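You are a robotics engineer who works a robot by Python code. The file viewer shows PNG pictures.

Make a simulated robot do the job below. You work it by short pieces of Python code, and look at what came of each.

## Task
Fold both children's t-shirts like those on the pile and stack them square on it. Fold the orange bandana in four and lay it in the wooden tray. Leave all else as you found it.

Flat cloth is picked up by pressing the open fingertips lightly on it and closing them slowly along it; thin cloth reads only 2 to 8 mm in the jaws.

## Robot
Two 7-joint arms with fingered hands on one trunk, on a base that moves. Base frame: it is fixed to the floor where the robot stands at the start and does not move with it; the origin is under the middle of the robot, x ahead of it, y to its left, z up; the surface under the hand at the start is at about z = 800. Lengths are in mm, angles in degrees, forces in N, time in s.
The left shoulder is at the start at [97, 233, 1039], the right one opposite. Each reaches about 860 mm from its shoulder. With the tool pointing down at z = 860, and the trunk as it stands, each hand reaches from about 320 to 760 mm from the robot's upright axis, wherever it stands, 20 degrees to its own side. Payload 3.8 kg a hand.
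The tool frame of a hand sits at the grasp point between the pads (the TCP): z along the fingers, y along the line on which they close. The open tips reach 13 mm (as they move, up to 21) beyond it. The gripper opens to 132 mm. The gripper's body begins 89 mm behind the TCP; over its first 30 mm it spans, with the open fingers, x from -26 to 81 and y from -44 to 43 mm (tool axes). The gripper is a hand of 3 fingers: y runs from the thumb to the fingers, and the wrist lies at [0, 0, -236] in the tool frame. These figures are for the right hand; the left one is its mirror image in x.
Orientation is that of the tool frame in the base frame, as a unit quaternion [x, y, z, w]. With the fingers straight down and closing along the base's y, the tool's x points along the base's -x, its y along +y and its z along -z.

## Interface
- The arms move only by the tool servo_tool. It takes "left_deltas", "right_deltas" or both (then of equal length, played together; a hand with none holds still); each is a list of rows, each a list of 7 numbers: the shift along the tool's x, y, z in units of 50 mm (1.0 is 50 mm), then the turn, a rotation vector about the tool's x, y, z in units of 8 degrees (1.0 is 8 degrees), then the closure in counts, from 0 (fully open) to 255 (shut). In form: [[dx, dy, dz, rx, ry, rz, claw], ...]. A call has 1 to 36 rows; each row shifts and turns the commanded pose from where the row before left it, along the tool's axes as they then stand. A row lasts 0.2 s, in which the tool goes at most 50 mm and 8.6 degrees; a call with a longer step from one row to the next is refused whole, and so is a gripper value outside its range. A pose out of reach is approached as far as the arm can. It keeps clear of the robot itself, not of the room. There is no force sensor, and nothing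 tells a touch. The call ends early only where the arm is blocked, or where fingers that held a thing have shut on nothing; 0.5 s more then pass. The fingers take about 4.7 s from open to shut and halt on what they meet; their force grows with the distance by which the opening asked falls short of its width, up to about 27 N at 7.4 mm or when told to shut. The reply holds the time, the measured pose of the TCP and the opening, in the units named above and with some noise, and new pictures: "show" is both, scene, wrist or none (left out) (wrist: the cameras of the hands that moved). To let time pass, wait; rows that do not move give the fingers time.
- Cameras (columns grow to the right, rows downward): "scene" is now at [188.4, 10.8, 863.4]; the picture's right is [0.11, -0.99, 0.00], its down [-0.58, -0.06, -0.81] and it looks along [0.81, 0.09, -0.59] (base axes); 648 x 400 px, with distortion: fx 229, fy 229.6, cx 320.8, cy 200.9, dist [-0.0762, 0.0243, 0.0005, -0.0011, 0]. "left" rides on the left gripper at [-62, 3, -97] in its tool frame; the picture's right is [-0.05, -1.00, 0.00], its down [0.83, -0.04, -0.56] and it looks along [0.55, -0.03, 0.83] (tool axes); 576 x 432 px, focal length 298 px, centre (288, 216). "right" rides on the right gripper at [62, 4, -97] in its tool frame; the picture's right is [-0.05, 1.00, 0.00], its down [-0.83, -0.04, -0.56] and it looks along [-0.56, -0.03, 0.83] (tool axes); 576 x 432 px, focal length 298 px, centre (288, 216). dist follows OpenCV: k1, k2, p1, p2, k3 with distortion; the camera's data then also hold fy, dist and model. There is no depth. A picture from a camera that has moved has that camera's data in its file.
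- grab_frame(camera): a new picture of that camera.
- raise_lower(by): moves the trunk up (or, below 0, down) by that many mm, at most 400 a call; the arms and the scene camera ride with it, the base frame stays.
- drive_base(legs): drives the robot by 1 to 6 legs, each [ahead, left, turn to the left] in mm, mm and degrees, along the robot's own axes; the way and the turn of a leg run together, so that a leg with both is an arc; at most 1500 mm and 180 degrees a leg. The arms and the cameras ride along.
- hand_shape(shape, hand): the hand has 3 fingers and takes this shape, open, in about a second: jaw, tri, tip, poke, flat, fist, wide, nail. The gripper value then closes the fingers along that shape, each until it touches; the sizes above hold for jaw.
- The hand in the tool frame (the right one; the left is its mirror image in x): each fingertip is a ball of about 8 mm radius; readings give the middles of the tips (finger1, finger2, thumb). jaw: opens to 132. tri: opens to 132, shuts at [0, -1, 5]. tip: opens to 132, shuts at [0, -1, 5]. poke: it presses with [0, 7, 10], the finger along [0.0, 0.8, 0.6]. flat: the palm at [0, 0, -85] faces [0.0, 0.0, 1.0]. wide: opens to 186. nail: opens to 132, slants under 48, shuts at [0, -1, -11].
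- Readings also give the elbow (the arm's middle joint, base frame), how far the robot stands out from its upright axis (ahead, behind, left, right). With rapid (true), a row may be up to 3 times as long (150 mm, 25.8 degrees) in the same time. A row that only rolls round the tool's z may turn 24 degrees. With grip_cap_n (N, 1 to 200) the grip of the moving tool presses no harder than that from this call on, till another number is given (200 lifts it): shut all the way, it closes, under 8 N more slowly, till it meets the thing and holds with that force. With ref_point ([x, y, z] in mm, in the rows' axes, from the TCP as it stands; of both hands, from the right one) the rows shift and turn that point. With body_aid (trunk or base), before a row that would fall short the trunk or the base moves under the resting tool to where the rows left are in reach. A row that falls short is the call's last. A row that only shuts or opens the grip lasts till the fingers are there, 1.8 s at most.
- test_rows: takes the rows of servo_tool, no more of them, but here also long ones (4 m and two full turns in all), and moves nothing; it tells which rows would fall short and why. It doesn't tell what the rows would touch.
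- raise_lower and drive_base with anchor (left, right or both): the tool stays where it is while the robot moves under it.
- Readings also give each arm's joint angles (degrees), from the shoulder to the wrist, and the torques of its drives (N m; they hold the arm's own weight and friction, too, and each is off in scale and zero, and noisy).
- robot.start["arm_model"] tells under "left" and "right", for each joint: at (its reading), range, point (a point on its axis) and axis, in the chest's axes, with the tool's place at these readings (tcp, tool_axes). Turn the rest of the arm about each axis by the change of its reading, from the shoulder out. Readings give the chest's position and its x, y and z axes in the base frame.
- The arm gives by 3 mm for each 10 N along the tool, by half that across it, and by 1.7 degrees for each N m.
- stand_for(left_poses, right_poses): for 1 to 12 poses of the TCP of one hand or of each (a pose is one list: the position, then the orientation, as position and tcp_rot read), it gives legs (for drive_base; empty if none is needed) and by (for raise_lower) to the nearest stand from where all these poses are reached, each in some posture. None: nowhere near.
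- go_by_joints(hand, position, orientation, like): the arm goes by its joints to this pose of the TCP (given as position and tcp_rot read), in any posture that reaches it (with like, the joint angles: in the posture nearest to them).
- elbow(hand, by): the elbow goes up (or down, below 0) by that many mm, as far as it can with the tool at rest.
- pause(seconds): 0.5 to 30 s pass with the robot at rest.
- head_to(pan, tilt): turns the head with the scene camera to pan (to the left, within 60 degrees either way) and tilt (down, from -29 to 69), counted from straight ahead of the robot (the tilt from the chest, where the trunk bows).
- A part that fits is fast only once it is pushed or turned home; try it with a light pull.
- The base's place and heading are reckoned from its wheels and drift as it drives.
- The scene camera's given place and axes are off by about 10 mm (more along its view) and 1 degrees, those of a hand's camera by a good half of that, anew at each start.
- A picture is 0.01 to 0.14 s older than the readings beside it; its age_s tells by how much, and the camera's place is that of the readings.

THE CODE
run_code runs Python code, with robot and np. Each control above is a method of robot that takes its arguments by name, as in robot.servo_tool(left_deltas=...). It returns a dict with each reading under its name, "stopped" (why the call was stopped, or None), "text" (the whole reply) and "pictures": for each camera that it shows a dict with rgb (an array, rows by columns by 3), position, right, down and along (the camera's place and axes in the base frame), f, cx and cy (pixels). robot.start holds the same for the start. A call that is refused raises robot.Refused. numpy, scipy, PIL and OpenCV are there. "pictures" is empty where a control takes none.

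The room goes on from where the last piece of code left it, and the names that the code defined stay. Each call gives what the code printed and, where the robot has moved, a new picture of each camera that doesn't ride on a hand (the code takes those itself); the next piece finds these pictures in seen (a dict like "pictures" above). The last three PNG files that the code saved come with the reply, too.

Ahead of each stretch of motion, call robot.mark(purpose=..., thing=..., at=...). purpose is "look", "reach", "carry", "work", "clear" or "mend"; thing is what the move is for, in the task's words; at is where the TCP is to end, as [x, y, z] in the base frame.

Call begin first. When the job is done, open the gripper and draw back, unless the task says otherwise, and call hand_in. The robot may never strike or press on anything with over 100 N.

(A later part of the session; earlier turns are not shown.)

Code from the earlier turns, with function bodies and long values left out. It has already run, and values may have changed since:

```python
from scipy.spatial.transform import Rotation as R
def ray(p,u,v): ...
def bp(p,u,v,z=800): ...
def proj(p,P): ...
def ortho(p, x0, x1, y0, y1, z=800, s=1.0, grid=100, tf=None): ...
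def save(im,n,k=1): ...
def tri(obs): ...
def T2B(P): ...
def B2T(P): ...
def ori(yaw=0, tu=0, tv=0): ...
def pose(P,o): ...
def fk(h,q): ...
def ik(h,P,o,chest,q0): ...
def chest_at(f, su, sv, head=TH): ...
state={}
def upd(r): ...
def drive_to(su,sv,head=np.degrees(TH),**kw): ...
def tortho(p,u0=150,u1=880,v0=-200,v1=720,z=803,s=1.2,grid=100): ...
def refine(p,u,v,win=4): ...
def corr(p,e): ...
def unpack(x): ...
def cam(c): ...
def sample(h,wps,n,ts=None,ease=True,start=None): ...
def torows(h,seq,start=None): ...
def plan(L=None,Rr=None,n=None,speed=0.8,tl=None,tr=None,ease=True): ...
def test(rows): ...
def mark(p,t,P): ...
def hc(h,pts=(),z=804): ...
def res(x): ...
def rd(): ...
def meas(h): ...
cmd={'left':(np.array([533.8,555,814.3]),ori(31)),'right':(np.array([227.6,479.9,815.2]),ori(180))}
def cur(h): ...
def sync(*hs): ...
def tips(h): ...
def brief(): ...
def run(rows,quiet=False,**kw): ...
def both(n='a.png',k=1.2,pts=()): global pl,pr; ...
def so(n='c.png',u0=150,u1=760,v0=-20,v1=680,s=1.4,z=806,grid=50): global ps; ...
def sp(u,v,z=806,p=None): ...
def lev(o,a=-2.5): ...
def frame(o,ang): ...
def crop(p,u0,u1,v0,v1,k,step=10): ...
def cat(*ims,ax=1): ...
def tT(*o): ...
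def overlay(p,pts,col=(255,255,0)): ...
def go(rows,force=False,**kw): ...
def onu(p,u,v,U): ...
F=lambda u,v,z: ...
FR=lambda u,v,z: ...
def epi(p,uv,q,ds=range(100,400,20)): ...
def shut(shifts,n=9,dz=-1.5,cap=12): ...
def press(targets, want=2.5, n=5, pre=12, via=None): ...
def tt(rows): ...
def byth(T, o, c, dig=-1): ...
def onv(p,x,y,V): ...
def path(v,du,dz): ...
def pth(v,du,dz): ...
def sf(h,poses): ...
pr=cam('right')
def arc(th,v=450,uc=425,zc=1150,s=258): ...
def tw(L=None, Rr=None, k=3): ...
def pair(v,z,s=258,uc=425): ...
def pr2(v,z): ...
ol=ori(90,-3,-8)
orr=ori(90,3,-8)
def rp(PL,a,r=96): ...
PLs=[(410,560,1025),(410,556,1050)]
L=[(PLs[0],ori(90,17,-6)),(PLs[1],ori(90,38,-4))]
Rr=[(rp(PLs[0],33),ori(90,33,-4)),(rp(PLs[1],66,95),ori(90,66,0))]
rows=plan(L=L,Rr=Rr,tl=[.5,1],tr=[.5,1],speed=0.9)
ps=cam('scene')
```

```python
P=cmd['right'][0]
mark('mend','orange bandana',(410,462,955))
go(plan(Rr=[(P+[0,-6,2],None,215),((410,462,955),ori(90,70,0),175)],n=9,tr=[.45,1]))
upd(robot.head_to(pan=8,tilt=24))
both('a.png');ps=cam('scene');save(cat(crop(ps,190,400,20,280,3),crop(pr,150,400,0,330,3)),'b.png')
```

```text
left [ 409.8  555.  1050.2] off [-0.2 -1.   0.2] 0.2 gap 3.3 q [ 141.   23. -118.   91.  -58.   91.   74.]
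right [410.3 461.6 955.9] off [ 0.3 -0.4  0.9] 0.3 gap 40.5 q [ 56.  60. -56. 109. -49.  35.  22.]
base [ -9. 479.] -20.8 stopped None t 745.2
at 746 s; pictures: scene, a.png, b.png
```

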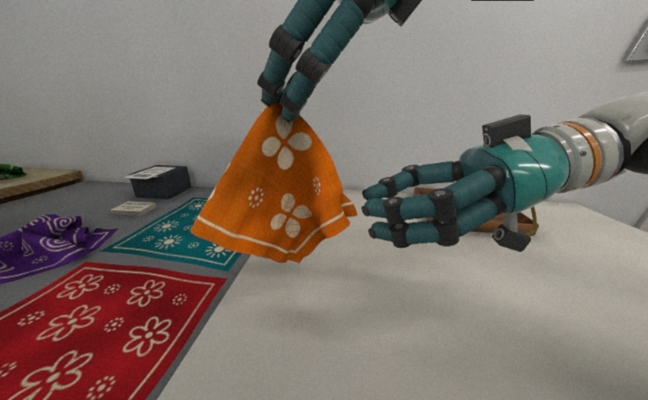

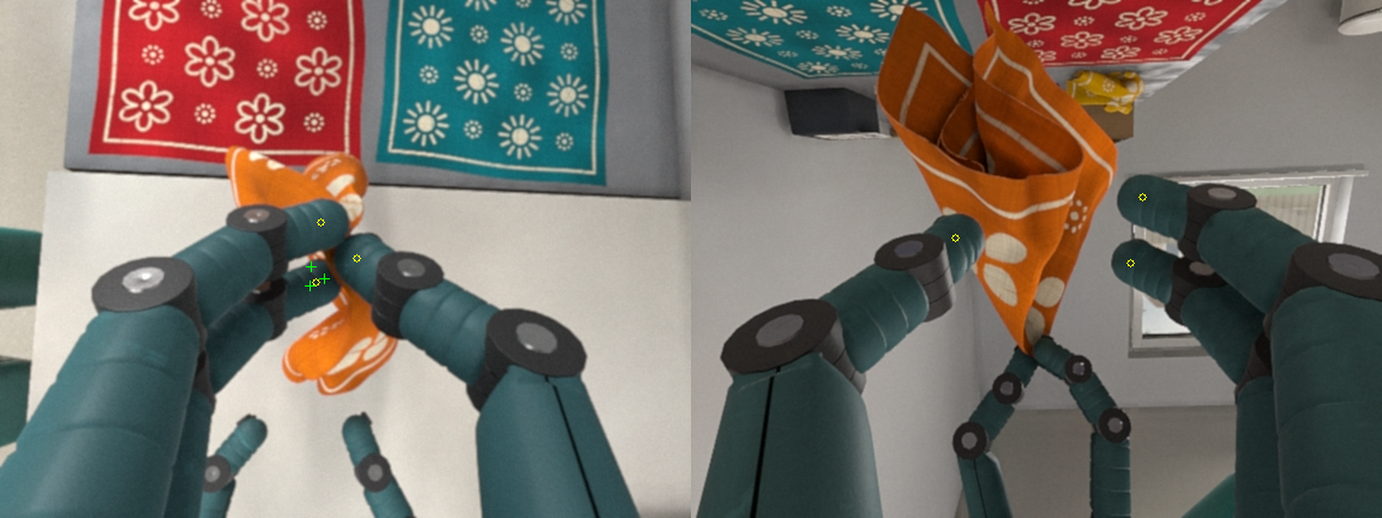

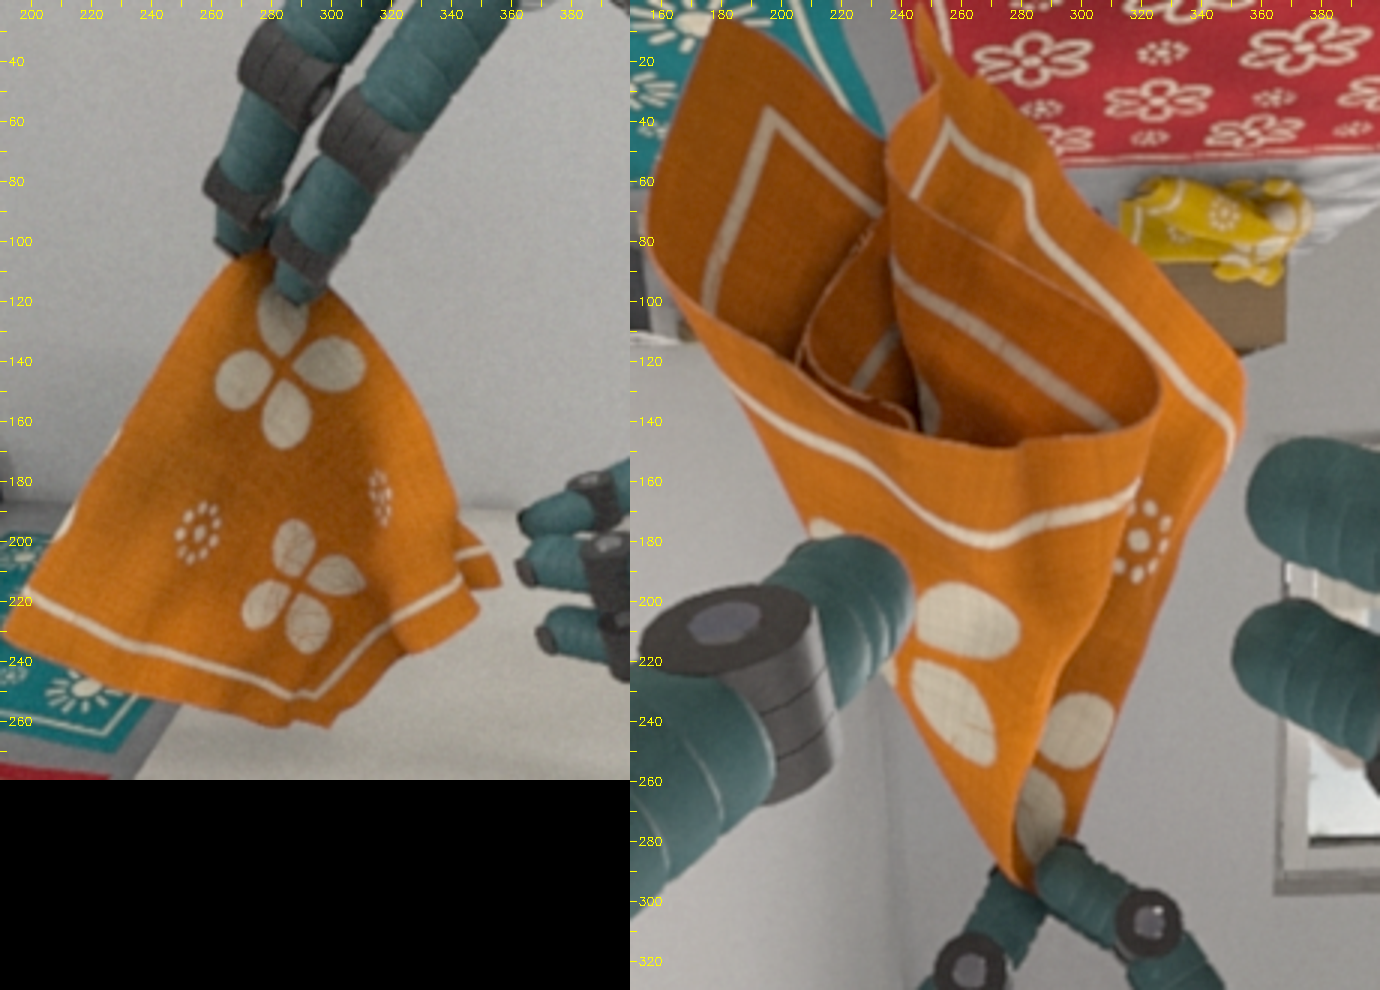

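```python
print([ (j['range']) for j in robot.start['arm_model']['left']['joints']] if 'joints' in robot.start['arm_model']['left'] else robot.start['arm_model']['left'])
def rz(o,a): return R.from_euler('z',a,degrees=True)*o
o0=cmd['left'][1]
L=[((410,555,1050),rz(o0,-60)),((410,555,1050),rz(o0,-120)),((410,555,1050),rz(o0,-180))]
Rr=[((410,440,955),None),((410,420,955),None),((410,410,960),ori(90,62,0))]
print(tw(L,Rr))
print(tw(L+[((410,555,1010),ori(-90,-50,0))],Rr+[((410,437,1010),ori(90,10,0))]))
# stand for tray poses
def pose(P,o): return [*map(float,T2B(P)),*map(float,o.as_quat())]
for tv in (-25,-35,-45):
  for tu in (-20,-35):
    lp=[pose((790,250,965),ori(-90,tu,tv)),pose((700,250,842),ori(-90,tu,tv))]
    rp_=[pose((790,132,965),ori(90,5,tv)),pose((700,132,842),ori(90,5,tv))]
    r=robot.stand_for(left_poses=lp,right_poses=rp_);print(tv,tu,r['text'][:260].replace('\n',' '))
```

```text
{'at': [127.53, 94.14, -65.02, 131.57, -60.31, 99.03, -19.78], 'range': [[-66.0, 170.0], [-23.0, 147.0], [-147.0, 147.0], [2.0, 144.0], [-164.0, 164.0], [-115.0, 115.0], [-172.0, 172.0]], 'point': [[20.0, 173.9, 0.0], [36.2, 233.2, 31.4], [53.5, 319.3, 71.9], [107.0, 506.7, 189.4], [139.9, 429.0, 242.5], [182.9, 240.8, 303.3], [211.1, 241.3, 256.0]], 'axis': [[0.0, -0.9553, -0.2955], [-0.6091, -0.2344, 0.7577], [-0.179, -0.89, -0.4193], [0.8784, 0.0473, -0.4755], [-0.2126, 0.9298, -0.3004], [0.8069, 0.3405, 0.4827], [-0.5109, -0.0079, 0.8596]], 'slides': [False, False, False, False, False, False, False], 'tcp': [303.7, 242.7, 100.1], 'tool_axes': [[-0.8596, -0.0021, -0.511], [-0.0059, 1.0, 0.0057], [0.5109, 0.0079, -0.8596]]}
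OK
OK
-25 -20 legs: [[75.0, -225.0, 0.0]] by: -100.0
-25 -35 legs: [[75.0, -225.0, 0.0]] by: -100.0
-35 -20 legs: [[75.0, -225.0, 0.0]] by: -100.0
-35 -35 legs: [[75.0, -225.0, 0.0]] by: -100.0
-45 -20 legs: [[75.0, -150.0, 0.0]] by: -100.0
-45 -35 legs: [[75.0, -150.0, 0.0]] by: -100.0
at 746 s; pictures: scene
```

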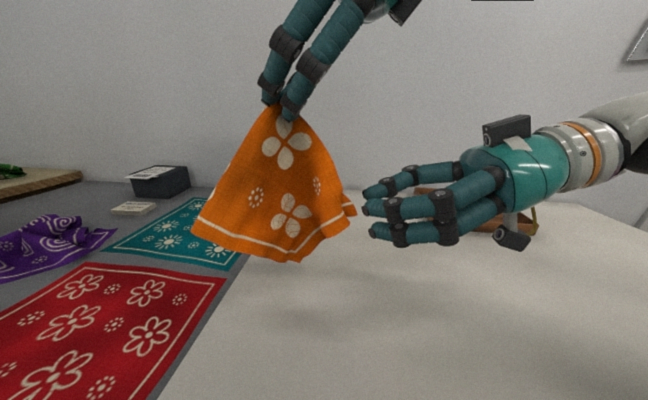

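```python
L=[((410,555,1050),rz(o0,-60)),((410,555,1050),rz(o0,-120)),((410,555,1050),ori(-90,-45,0))]
Rr=[((410,440,958),None,150),((410,425,962),None,125),((410,420,968),ori(90,62,0),110)]
mark('mend','orange bandana',(410,420,968))
go(plan(L=L,Rr=Rr,tl=[1/3,2/3,1],tr=[1/3,2/3,1],n=24))
both('a.png');ps=cam('scene');save(cat(crop(ps,190,420,20,300,3),crop(pr,150,420,0,330,3)),'b.png')
```

```text
left [ 409.7  554.  1050.7] off [-0.3 -1.   0.7] 0.3 gap 0.0 q [ 107.   78.  -94.  116.  -42.   42. -142.]
right [410.5 421.  968.9] off [0.5 1.  0.9] 0.2 gap 74.4 q [ 60.  68. -57. 112. -51.  40.  28.]
base [ -9. 479.] -20.8 stopped None t 752.6
at 753 s; pictures: scene, a.png, b.png
```

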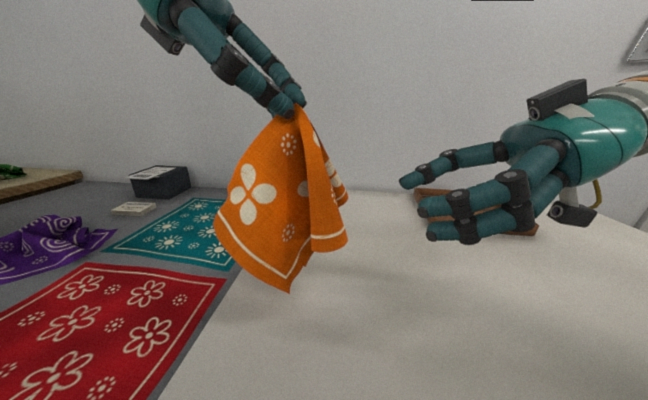

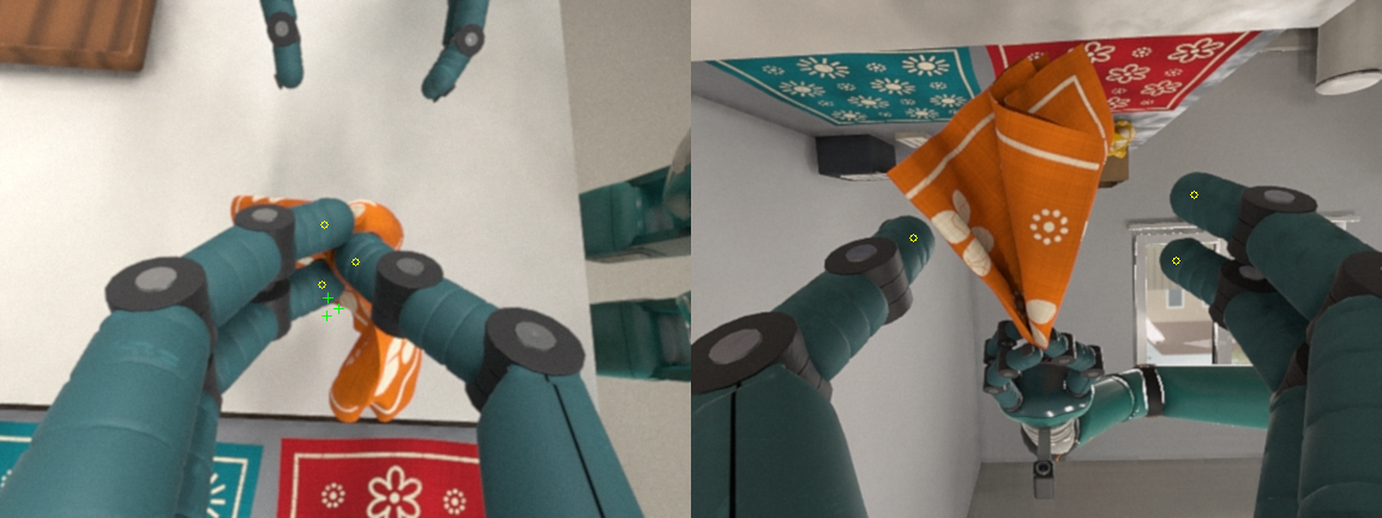

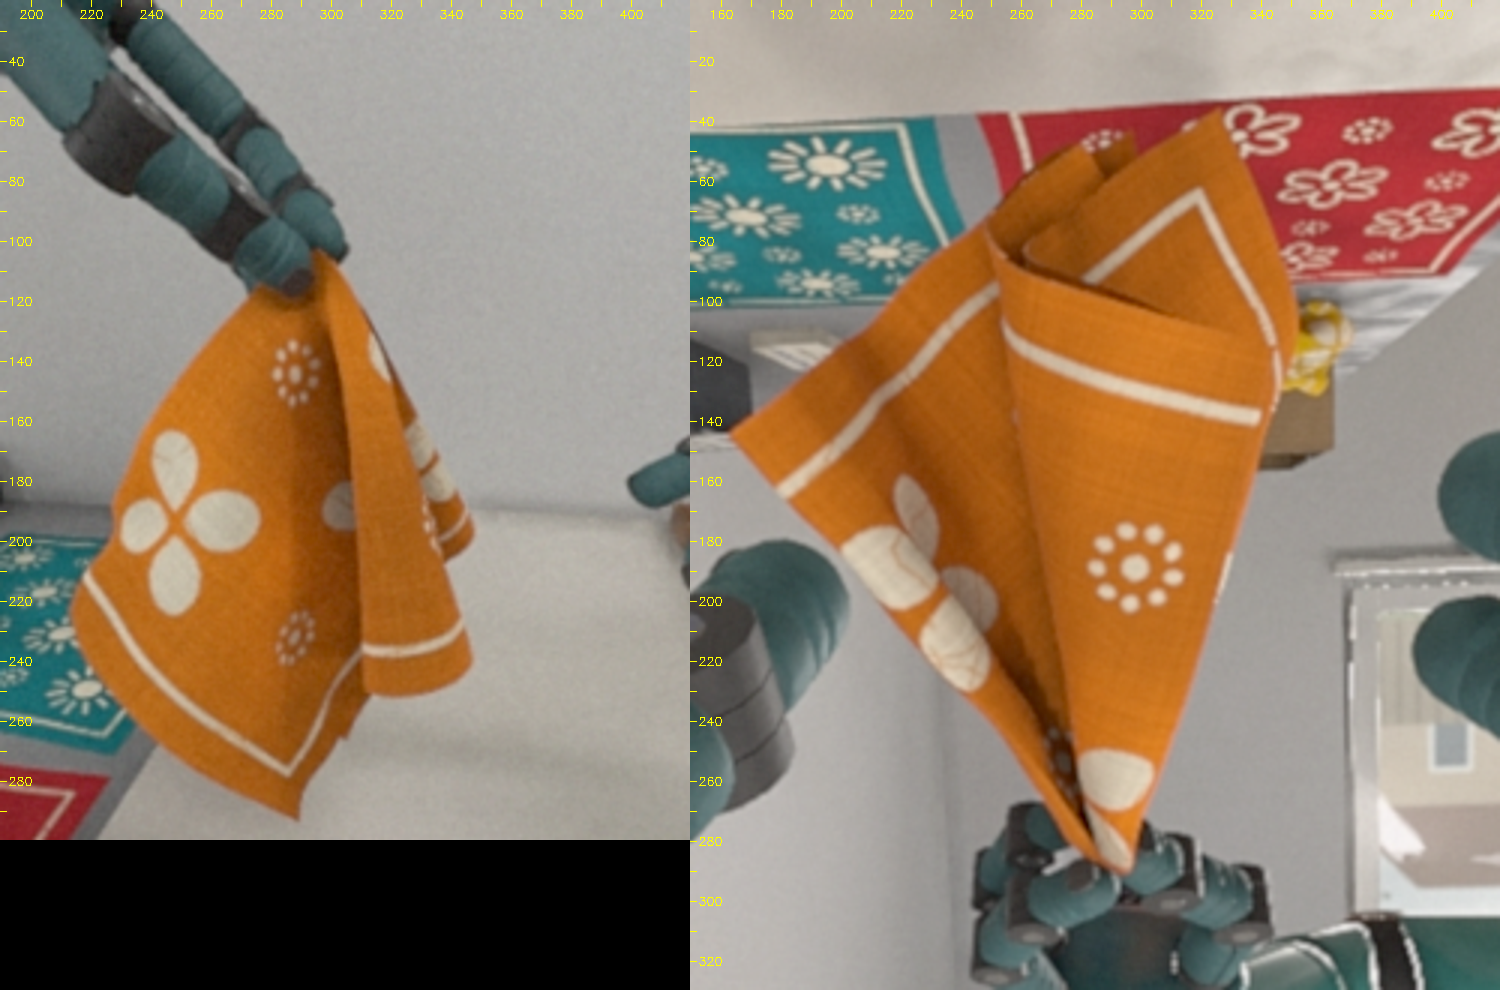

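```python
B=tT((ps,289,293),(pr,326,37));print('B',B)
print('inner',tT((ps,305,266),(pr,297,43)), tT((ps,305,266),(pr,282,48)))
print('whiteB',tT((ps,286,277),(pr,319,64)))
print('F2',tT((ps,346,240),(pr,300,96)))
save(cat(crop(ps,250,350,220,310,7),crop(pr,240,360,20,120,6)),'b.png')
for dz in (70,100):
  for tu in (90,100,110):
    print(dz,tu,tw([((410,555,1050+dz),None)]*3,[((390,460,870+dz),ori(90,tu,0),200),((390,500,875+dz),None),((390,545,880+dz),None)]))
```

```text
B (array([386.5, 552.6, 850.4]), [array([0.4, 1.6]), array([-1.6,  2.3])])
inner (array([411.9, 536.9, 865.2]), [array([1.3, 5.4]), array([-5. ,  8.9])]) (array([420.7, 539.8, 863. ]), [array([0.4, 1.9]), array([-1.7,  3.1])])
whiteB (array([392. , 556.6, 868.9]), [array([0.4, 1.9]), array([-1.6,  2.4])])
F2 (array([409.5, 490.5, 912.9]), [array([0.5, 3.1]), array([-2.9,  5.3])])
70 90 OK
70 100 OK
70 110 OK
100 90 OK
100 100 OK
100 110 OK
at 753 s; pictures: scene, b.png
```

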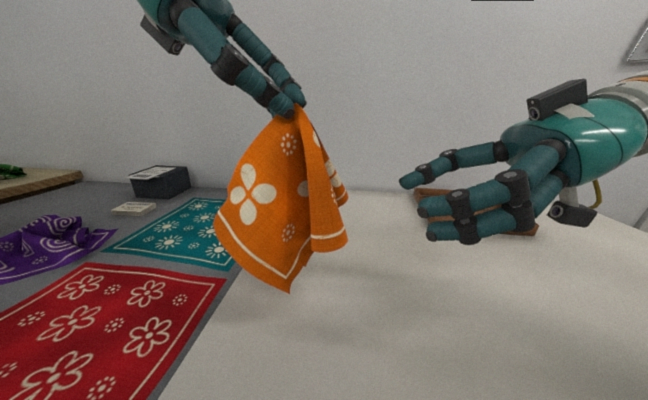

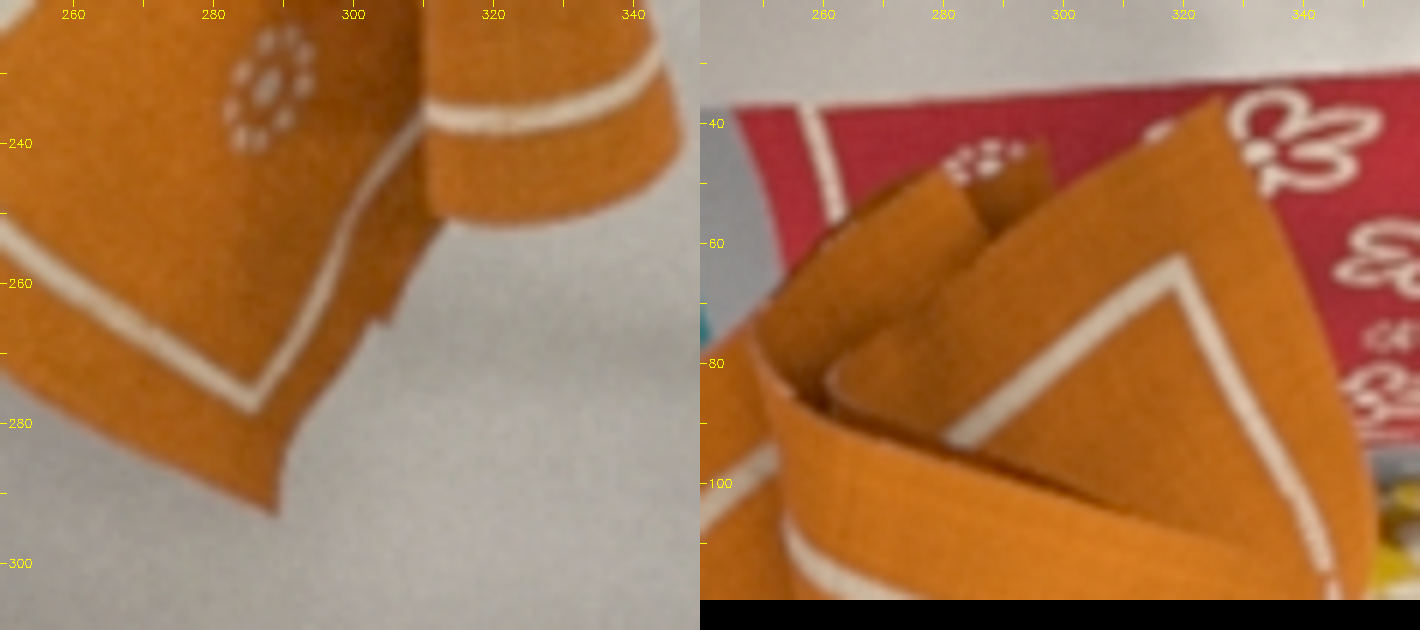

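```python
def rz(o,a): return R.from_euler('z',a,degrees=True)*o
for dz,tu,az in [(170,120,10),(170,120,0),(150,115,10),(130,110,10),(130,110,0)]:
    oR=rz(ori(90,tu,0),az);G=np.array([385,553,862+dz]);zd=B2T(oR.apply([0,0,1]))
    r=tw([((410,555,1050+dz*0.6),None),((410,555,1050+dz),None),((410,555,1050+dz),None),((415,570,1160),ori(-90,-60,0)),((420,580,1090),ori(-90,-70,0))],
         [((400,450,975),ori(90,85,0),200),(G-50*zd,oR),(G,oR),((420,440,1130),ori(100,75,0)),((440,450,1250),ori(120,40,-15))])
    print(dz,tu,az,r)
```

```text
170 120 10 OK
170 120 0 OK
150 115 10 OK
130 110 10 OK
130 110 0 OK
at 753 s; pictures: scene
```

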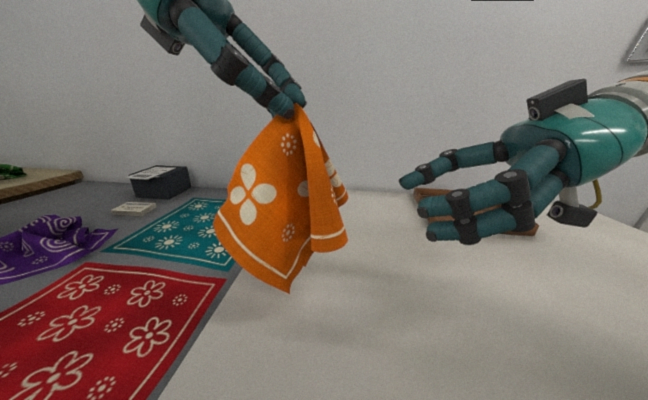

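```python
dz=170;oR=rz(ori(90,120,0),10);G=np.array([385,553,862+dz]);zd=B2T(oR.apply([0,0,1]))
mark('mend','orange bandana',G-45*zd)
L=[((410,555,1170),None),((410,555,1220),None)]
Rr=[((402,455,978),rz(ori(90,92,0),5),170),(G-45*zd,oR,212)]
go(plan(L=L,Rr=Rr,tl=[.5,1],tr=[.5,1],n=13))
both('a.png');ps=cam('scene');save(cat(crop(ps,230,400,20,190,4),crop(pr,190,400,100,310,4)),'b.png')
print(np.round(tips('right')),np.round(B2T(state['right_elbow'])) if 'right_elbow' in state else state.keys())
```

```text
left [ 409.5  553.6 1220.3] off [-0.5 -1.4  0.3] 0.3 gap 0.0 q [ 124.   78.  -86.  105.  -33.   62. -133.]
right [ 392.2  515.1 1010.6] off [0.4 0.5 1.1] 0.4 gap 24.3 q [ 38.  26. -36.  84. -20.  64. -16.]
base [ -9. 479.] -20.8 stopped None t 756.2
[[ 371.  522. 1003.]
 [ 373.  510. 1022.]
 [ 410.  521. 1012.]] [190. 136. 913.]
at 756 s; pictures: scene, a.png, b.png
```

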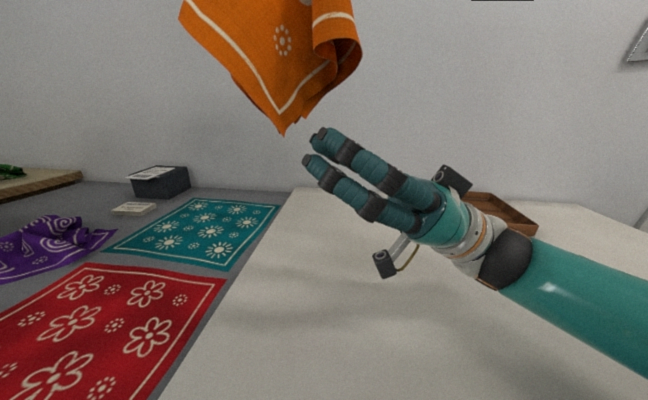

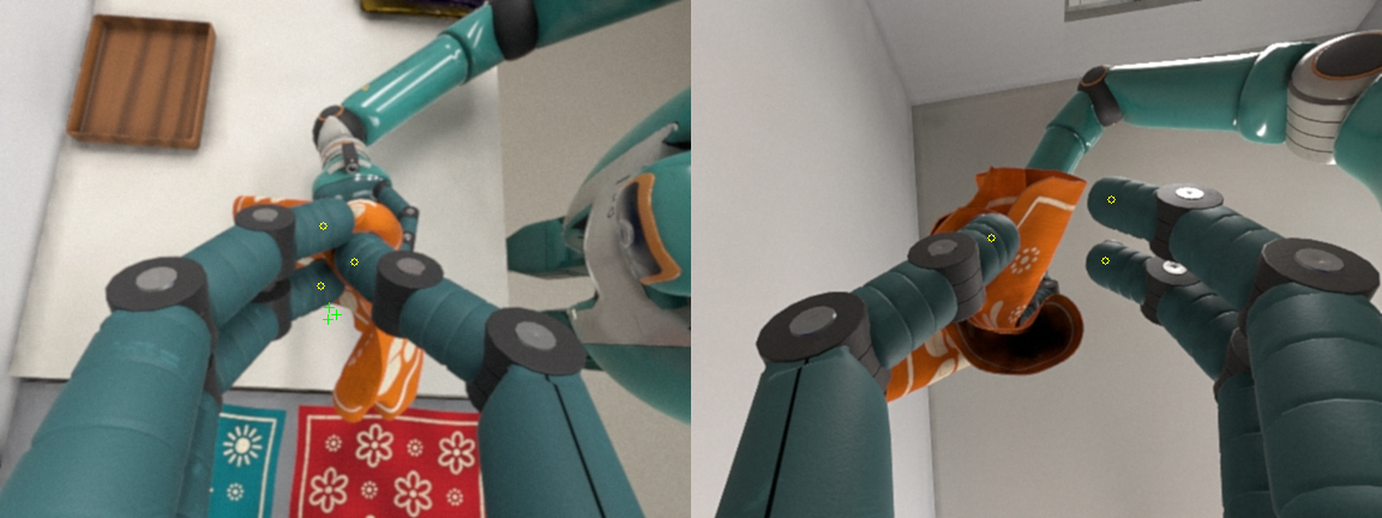

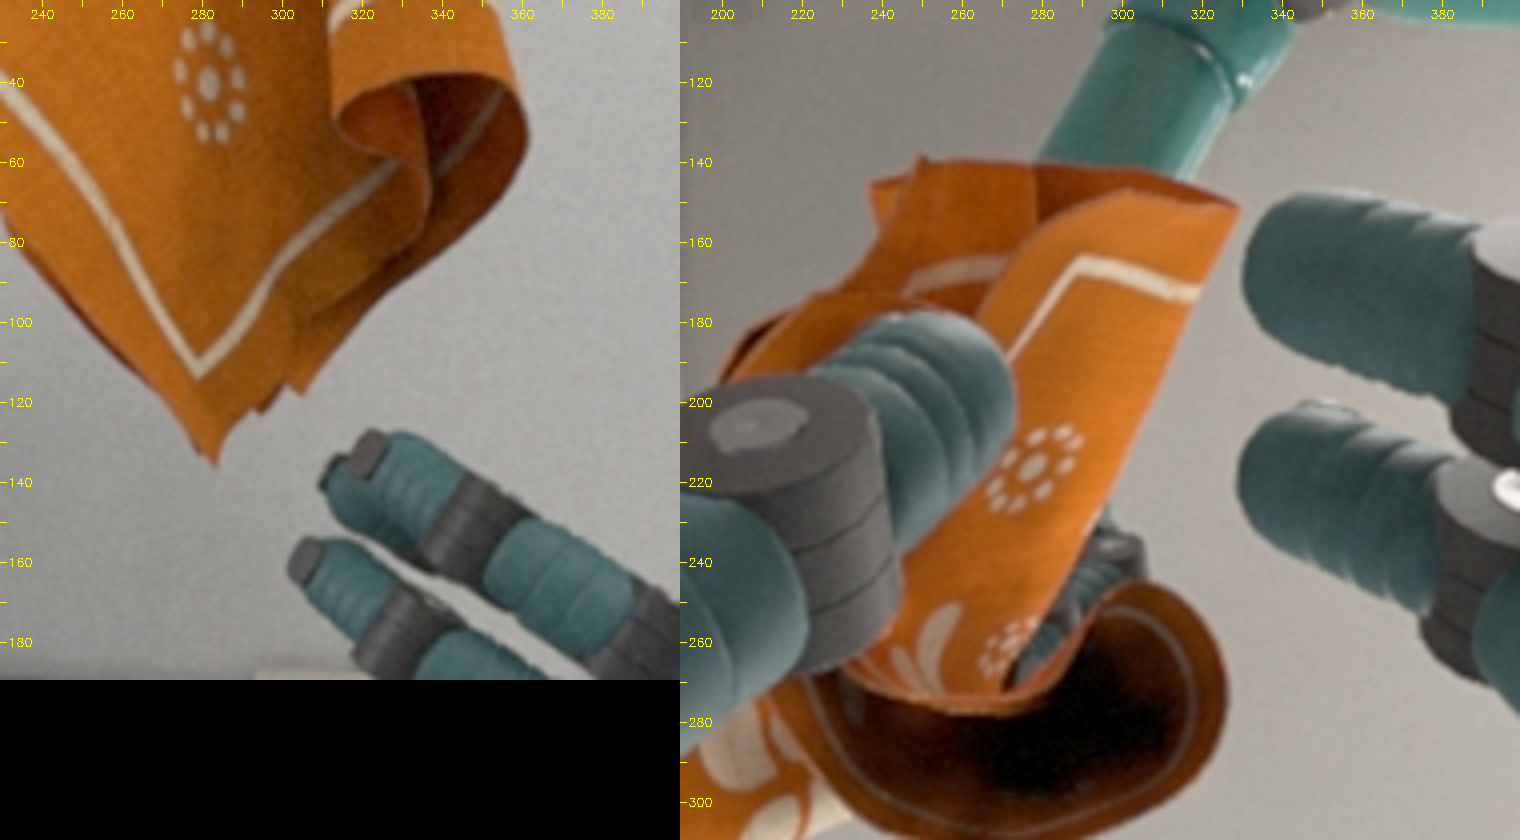

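```python
print('B',tT((ps,283,136),(pr,302,147)))
print('white',tT((ps,279,113),(pr,289,165)))
for a in [(294,123),(305,118),(278,133)]:
    for b in [(250,138),(237,145),(248,168)]:
        print(a,b,tT((ps,*a),(pr,*b)))
for t in tips('right'): print(np.round(t),np.round(proj(ps,T2B(t))))
```

```text
B (array([ 383.4,  551.4, 1028.4]), [array([-2.6,  2.3]), array([-0.9,  6. ])])
white (array([ 389.7,  555.5, 1046.6]), [array([-2.4,  1.9]), array([-0.4,  4.7])])
(294, 123) (250, 138) (array([ 409.4,  554.4, 1031.2]), [array([-9.,  8.]), array([-0.8, 22.9])])
(294, 123) (237, 145) (array([ 416. ,  554.6, 1032. ]), [array([-7.4,  6.3]), array([-0.5, 18.8])])
(294, 123) (248, 168) (array([ 411.7,  549.3, 1036.1]), [array([-3.3,  2.4]), array([-0.3,  7.5])])
(305, 118) (250, 138) (array([ 409.8,  548.1, 1032.2]), [array([-13.4,  12. ]), array([ 0.5, 34.4])])
(305, 118) (237, 145) (array([ 416.4,  548.3, 1033.1]), [array([-11.9,  10.2]), array([ 0.6, 30.5])])
(305, 118) (248, 168) (array([ 412.5,  543.6, 1037.5]), [array([-8.1,  5.9]), array([ 0.1, 18.6])])
(278, 133) (250, 138) (array([ 407.7,  562.7, 1027.8]), [array([-2. ,  1.7]), array([-0.6,  5. ])])
(278, 133) (237, 145) (array([ 414.1,  563. , 1028.4]), [array([-0.2,  0.2]), array([-0.1,  0.6])])
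(278, 133) (248, 168) (array([ 409.3,  556.8, 1032.2]), [array([ 4.4, -3.1]), array([ 1.2, -9.9])])
[ 371.  522. 1003.] [313. 174.]
[ 373.  510. 1022.] [328. 150.]
[ 410.  521. 1012.] [320. 153.]
at 756 s; pictures: none, as the robot has not moved
```

```python
B,e=tT((ps,287,149),(pr,302,147));W_,e2=tT((ps,283,126),(pr,289,165));print(B,e,W_,e2)
G=np.array([384,553,0.])+[0,0,(B[2]+W_[2])/2+3];G[:2]=(B[:2]+W_[:2])/2+[-3,2];print(G)
mark('mend','orange bandana',G)
go(plan(Rr=[(G-18*zd+[0,0,-3],None,220),(G,None,222)],n=5),quiet=True)
both('a.png');ps=cam('scene');save(cat(crop(ps,230,400,20,190,4),crop(pr,190,400,100,310,4)),'b.png');brief()
```

```text
[ 384.1  546.8 1019.1] [array([-0.6,  0.5]), array([-0.2,  1.5])] [ 390.   551.1 1037.3] [array([-0.7,  0.5]), array([-0.2,  1.4])]
[ 384.1  551.  1031.2]
left [ 409.5  553.6 1220.3] off [-0.5 -1.4  0.3] 0.3 gap 0.0 q [ 124.   78.  -86.  105.  -33.   62. -133.]
right [ 384.4  551.3 1031.5] off [0.4 0.4 0.3] 0.4 gap 16.8 q [ 39.  23. -38.  87. -22.  58. -15.]
base [ -9. 479.] -20.8 stopped None t 757.6
at 758 s; pictures: scene, a.png, b.png
```

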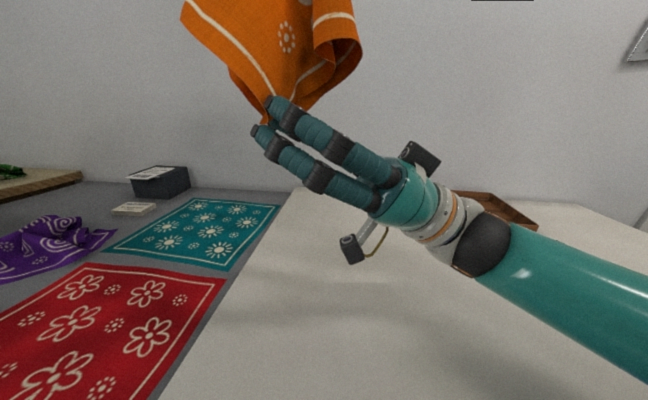

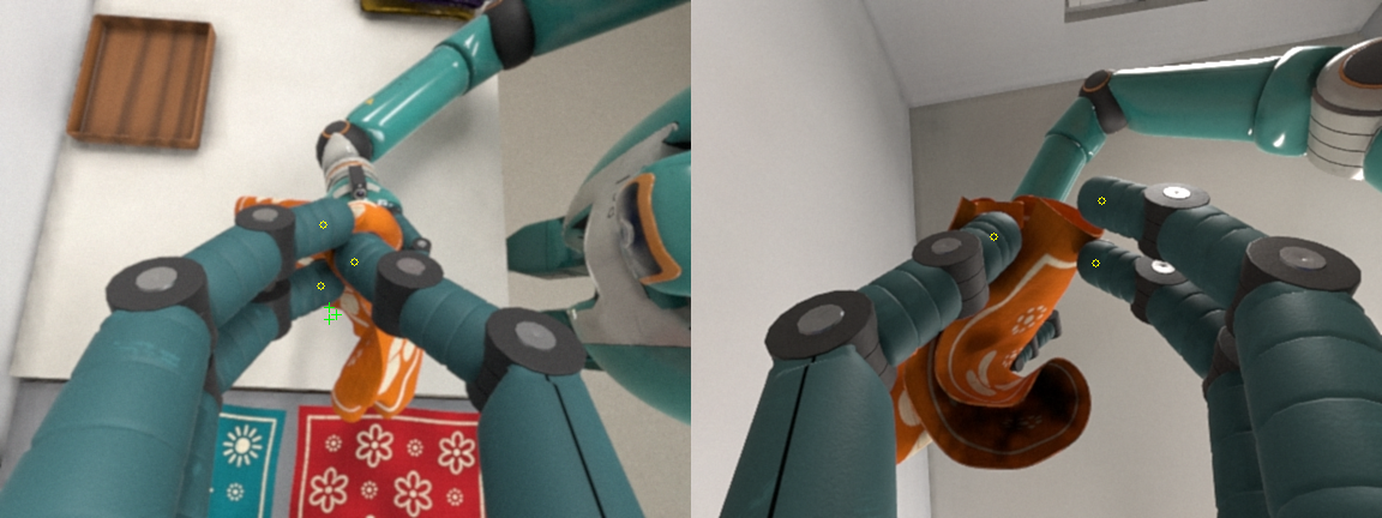

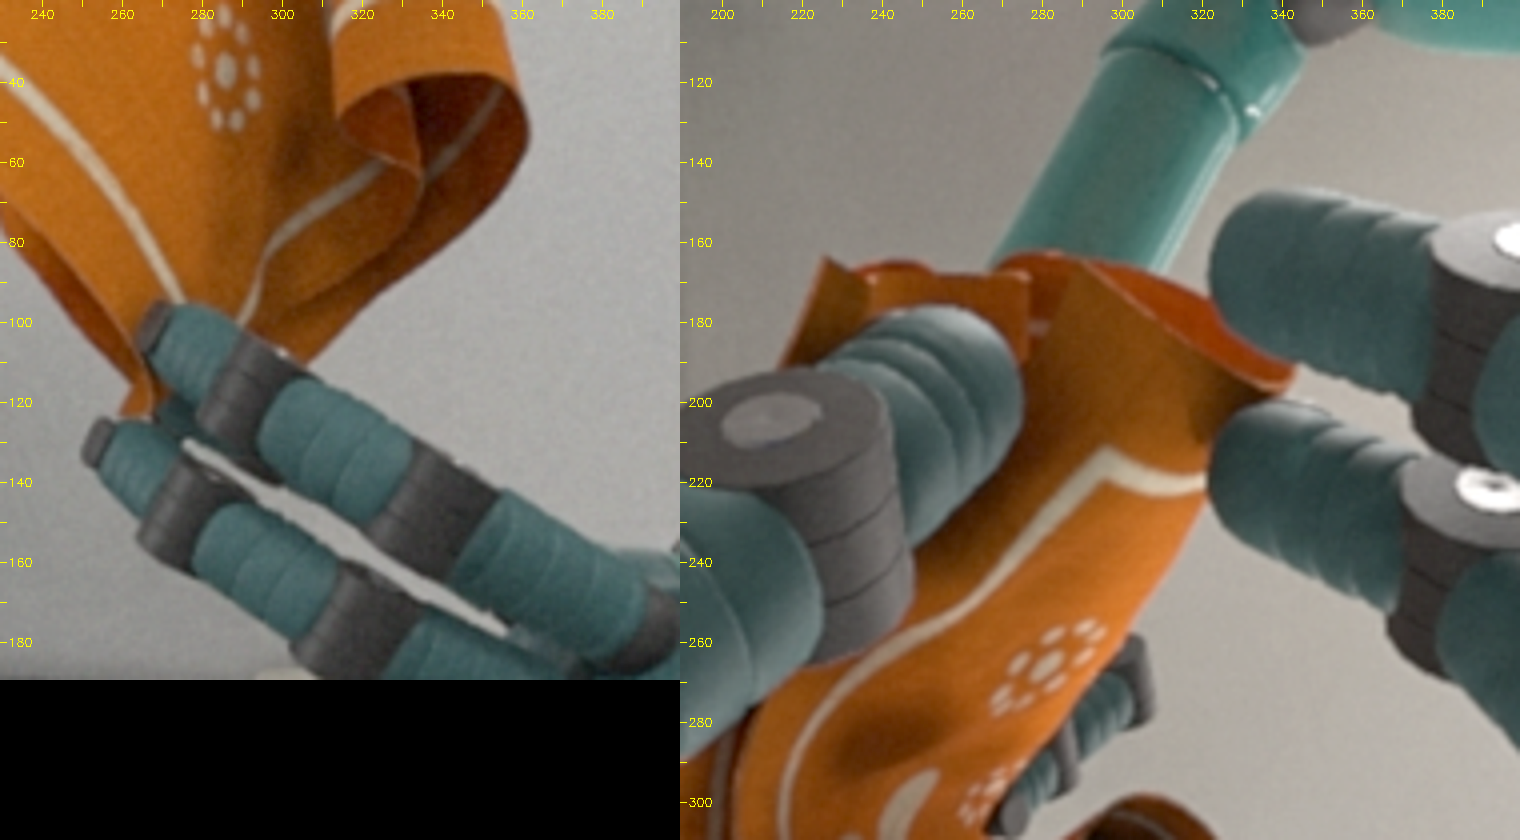

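```python
oR=rz(ori(90,120,0),24)
mark('mend','orange bandana',(384,552,1005))
go(plan(L=[((410,555,1220),rz(ori(-90,-45,0),-22))],Rr=[((384,550,1003),oR,216)],n=6),quiet=True)
both('a.png');ps=cam('scene');save(cat(crop(ps,230,400,20,190,4),crop(pr,190,400,100,310,4)),'b.png');brief()
for t in tips('right'): print(np.round(t),np.round(proj(ps,T2B(t))))
print(np.round(B2T(state['right_elbow'])))
```

```text
left [ 409.9  553.9 1220.5] off [-0.1 -1.1  0.5] 0.3 gap 0.0 q [ 118.   69.  -82.   89.  -26.   80. -155.]
right [ 385.3  550.1 1003.4] off [1.3 0.1 0.4] 0.4 gap 18.6 q [ 48.  19. -42.  69. -20.  78. -12.]
base [ -9. 479.] -20.8 stopped None t 759.5
[365. 552. 995.] [276. 183.]
[ 369.  541. 1016.] [289. 157.]
[ 402.  561. 1006.] [278. 159.]
[234. 183. 932.]
at 760 s; pictures: scene, a.png, b.png
```

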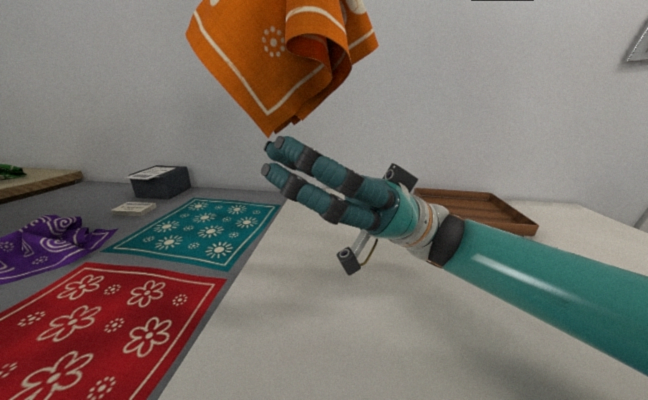

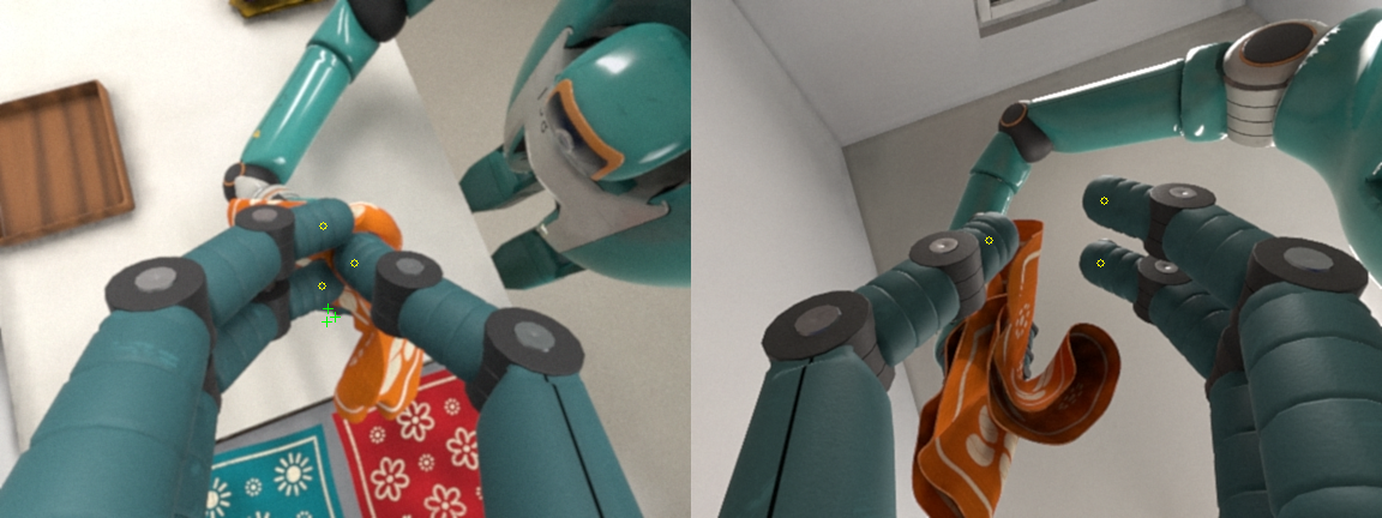

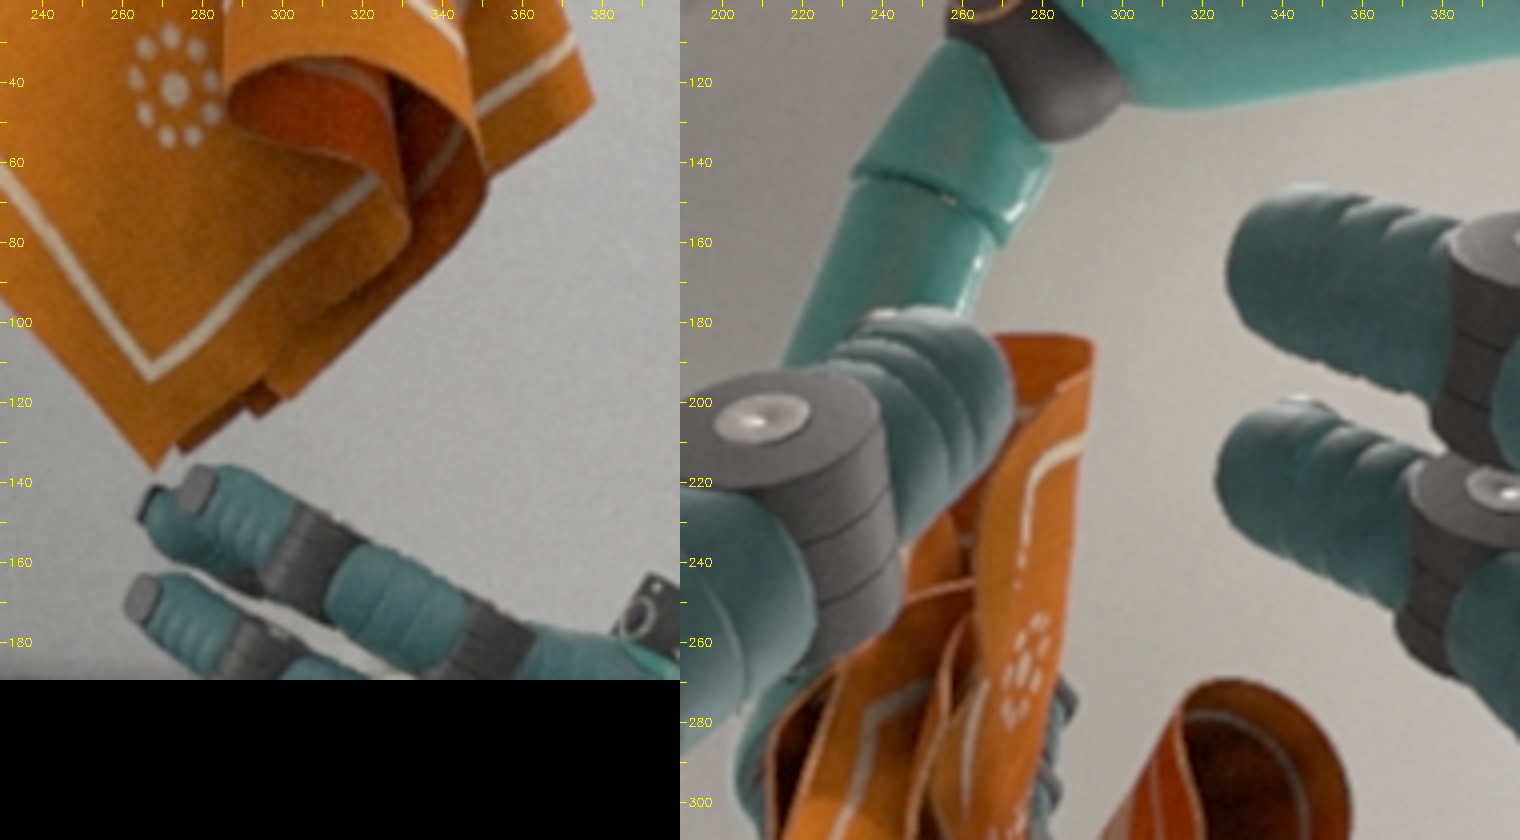

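```python
B,e=tT((ps,272,149),(pr,284,197));W_,e2=tT((ps,271,125),(pr,278,218));print(B,e,W_,e2)
P,o=meas('right')
for X in (B,W_): print(np.round(o.inv().apply(T2B(X-P)),1))
print('dot',tT((ps,277,54),(pr,275,267)))
save(crop(pr,230,330,170,290,9),'a.png')
```

```text
[ 386.8  561.4 1017.7] [array([-1.1,  0.7]), array([0. , 2.5])] [ 390.9  562.4 1037.5] [array([-1.3,  0.7]), array([0.2, 2.4])]
[-7.6 -5.9 15.5]
[-25.2 -10.   24.7]
dot (array([ 400. ,  556.9, 1092.5]), [array([-1.3,  0.4]), array([0.3, 1.7])])
at 760 s; pictures: a.png
```

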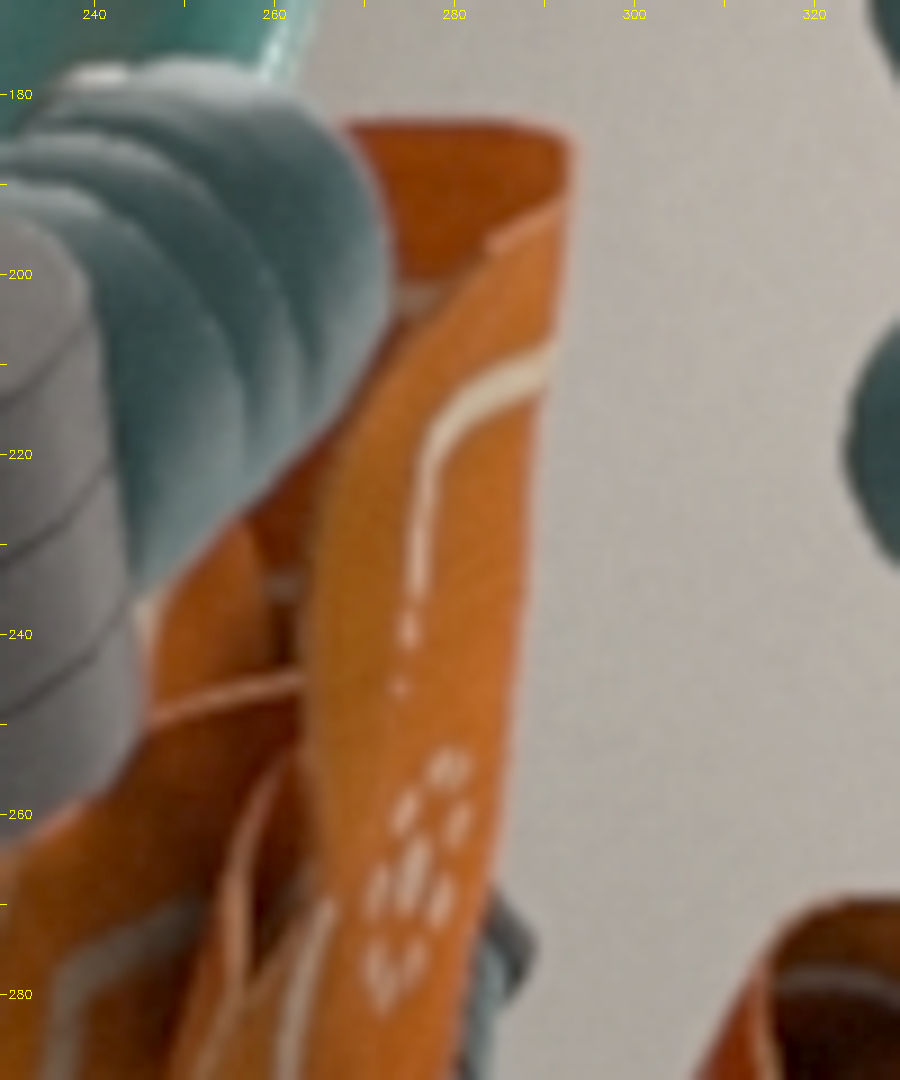

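```python
P,o=cmd['right']
G=P+B2T(o.apply([-17,-7,16]));print(G)
mark('mend','orange bandana',G)
go(plan(Rr=[(P+B2T(o.apply([-4,-7,9])),None),(G,None)],n=5),quiet=True)
both('a.png');ps=cam('scene');save(cat(crop(ps,230,400,20,190,4),crop(pr,190,400,100,310,4)),'b.png');brief()
```

```text
[ 388.2  557.7 1025.7]
left [ 409.8  553.8 1220.4] off [-0.2 -1.2  0.4] 0.3 gap 0.0 q [ 118.   69.  -82.   89.  -26.   80. -155.]
right [ 388.5  557.7 1026.2] off [ 0.3 -0.   0.5] 0.3 gap 18.9 q [ 49.  20. -41.  72. -20.  74. -10.]
base [ -9. 479.] -20.8 stopped None t 761.5
at 762 s; pictures: scene, a.png, b.png
```

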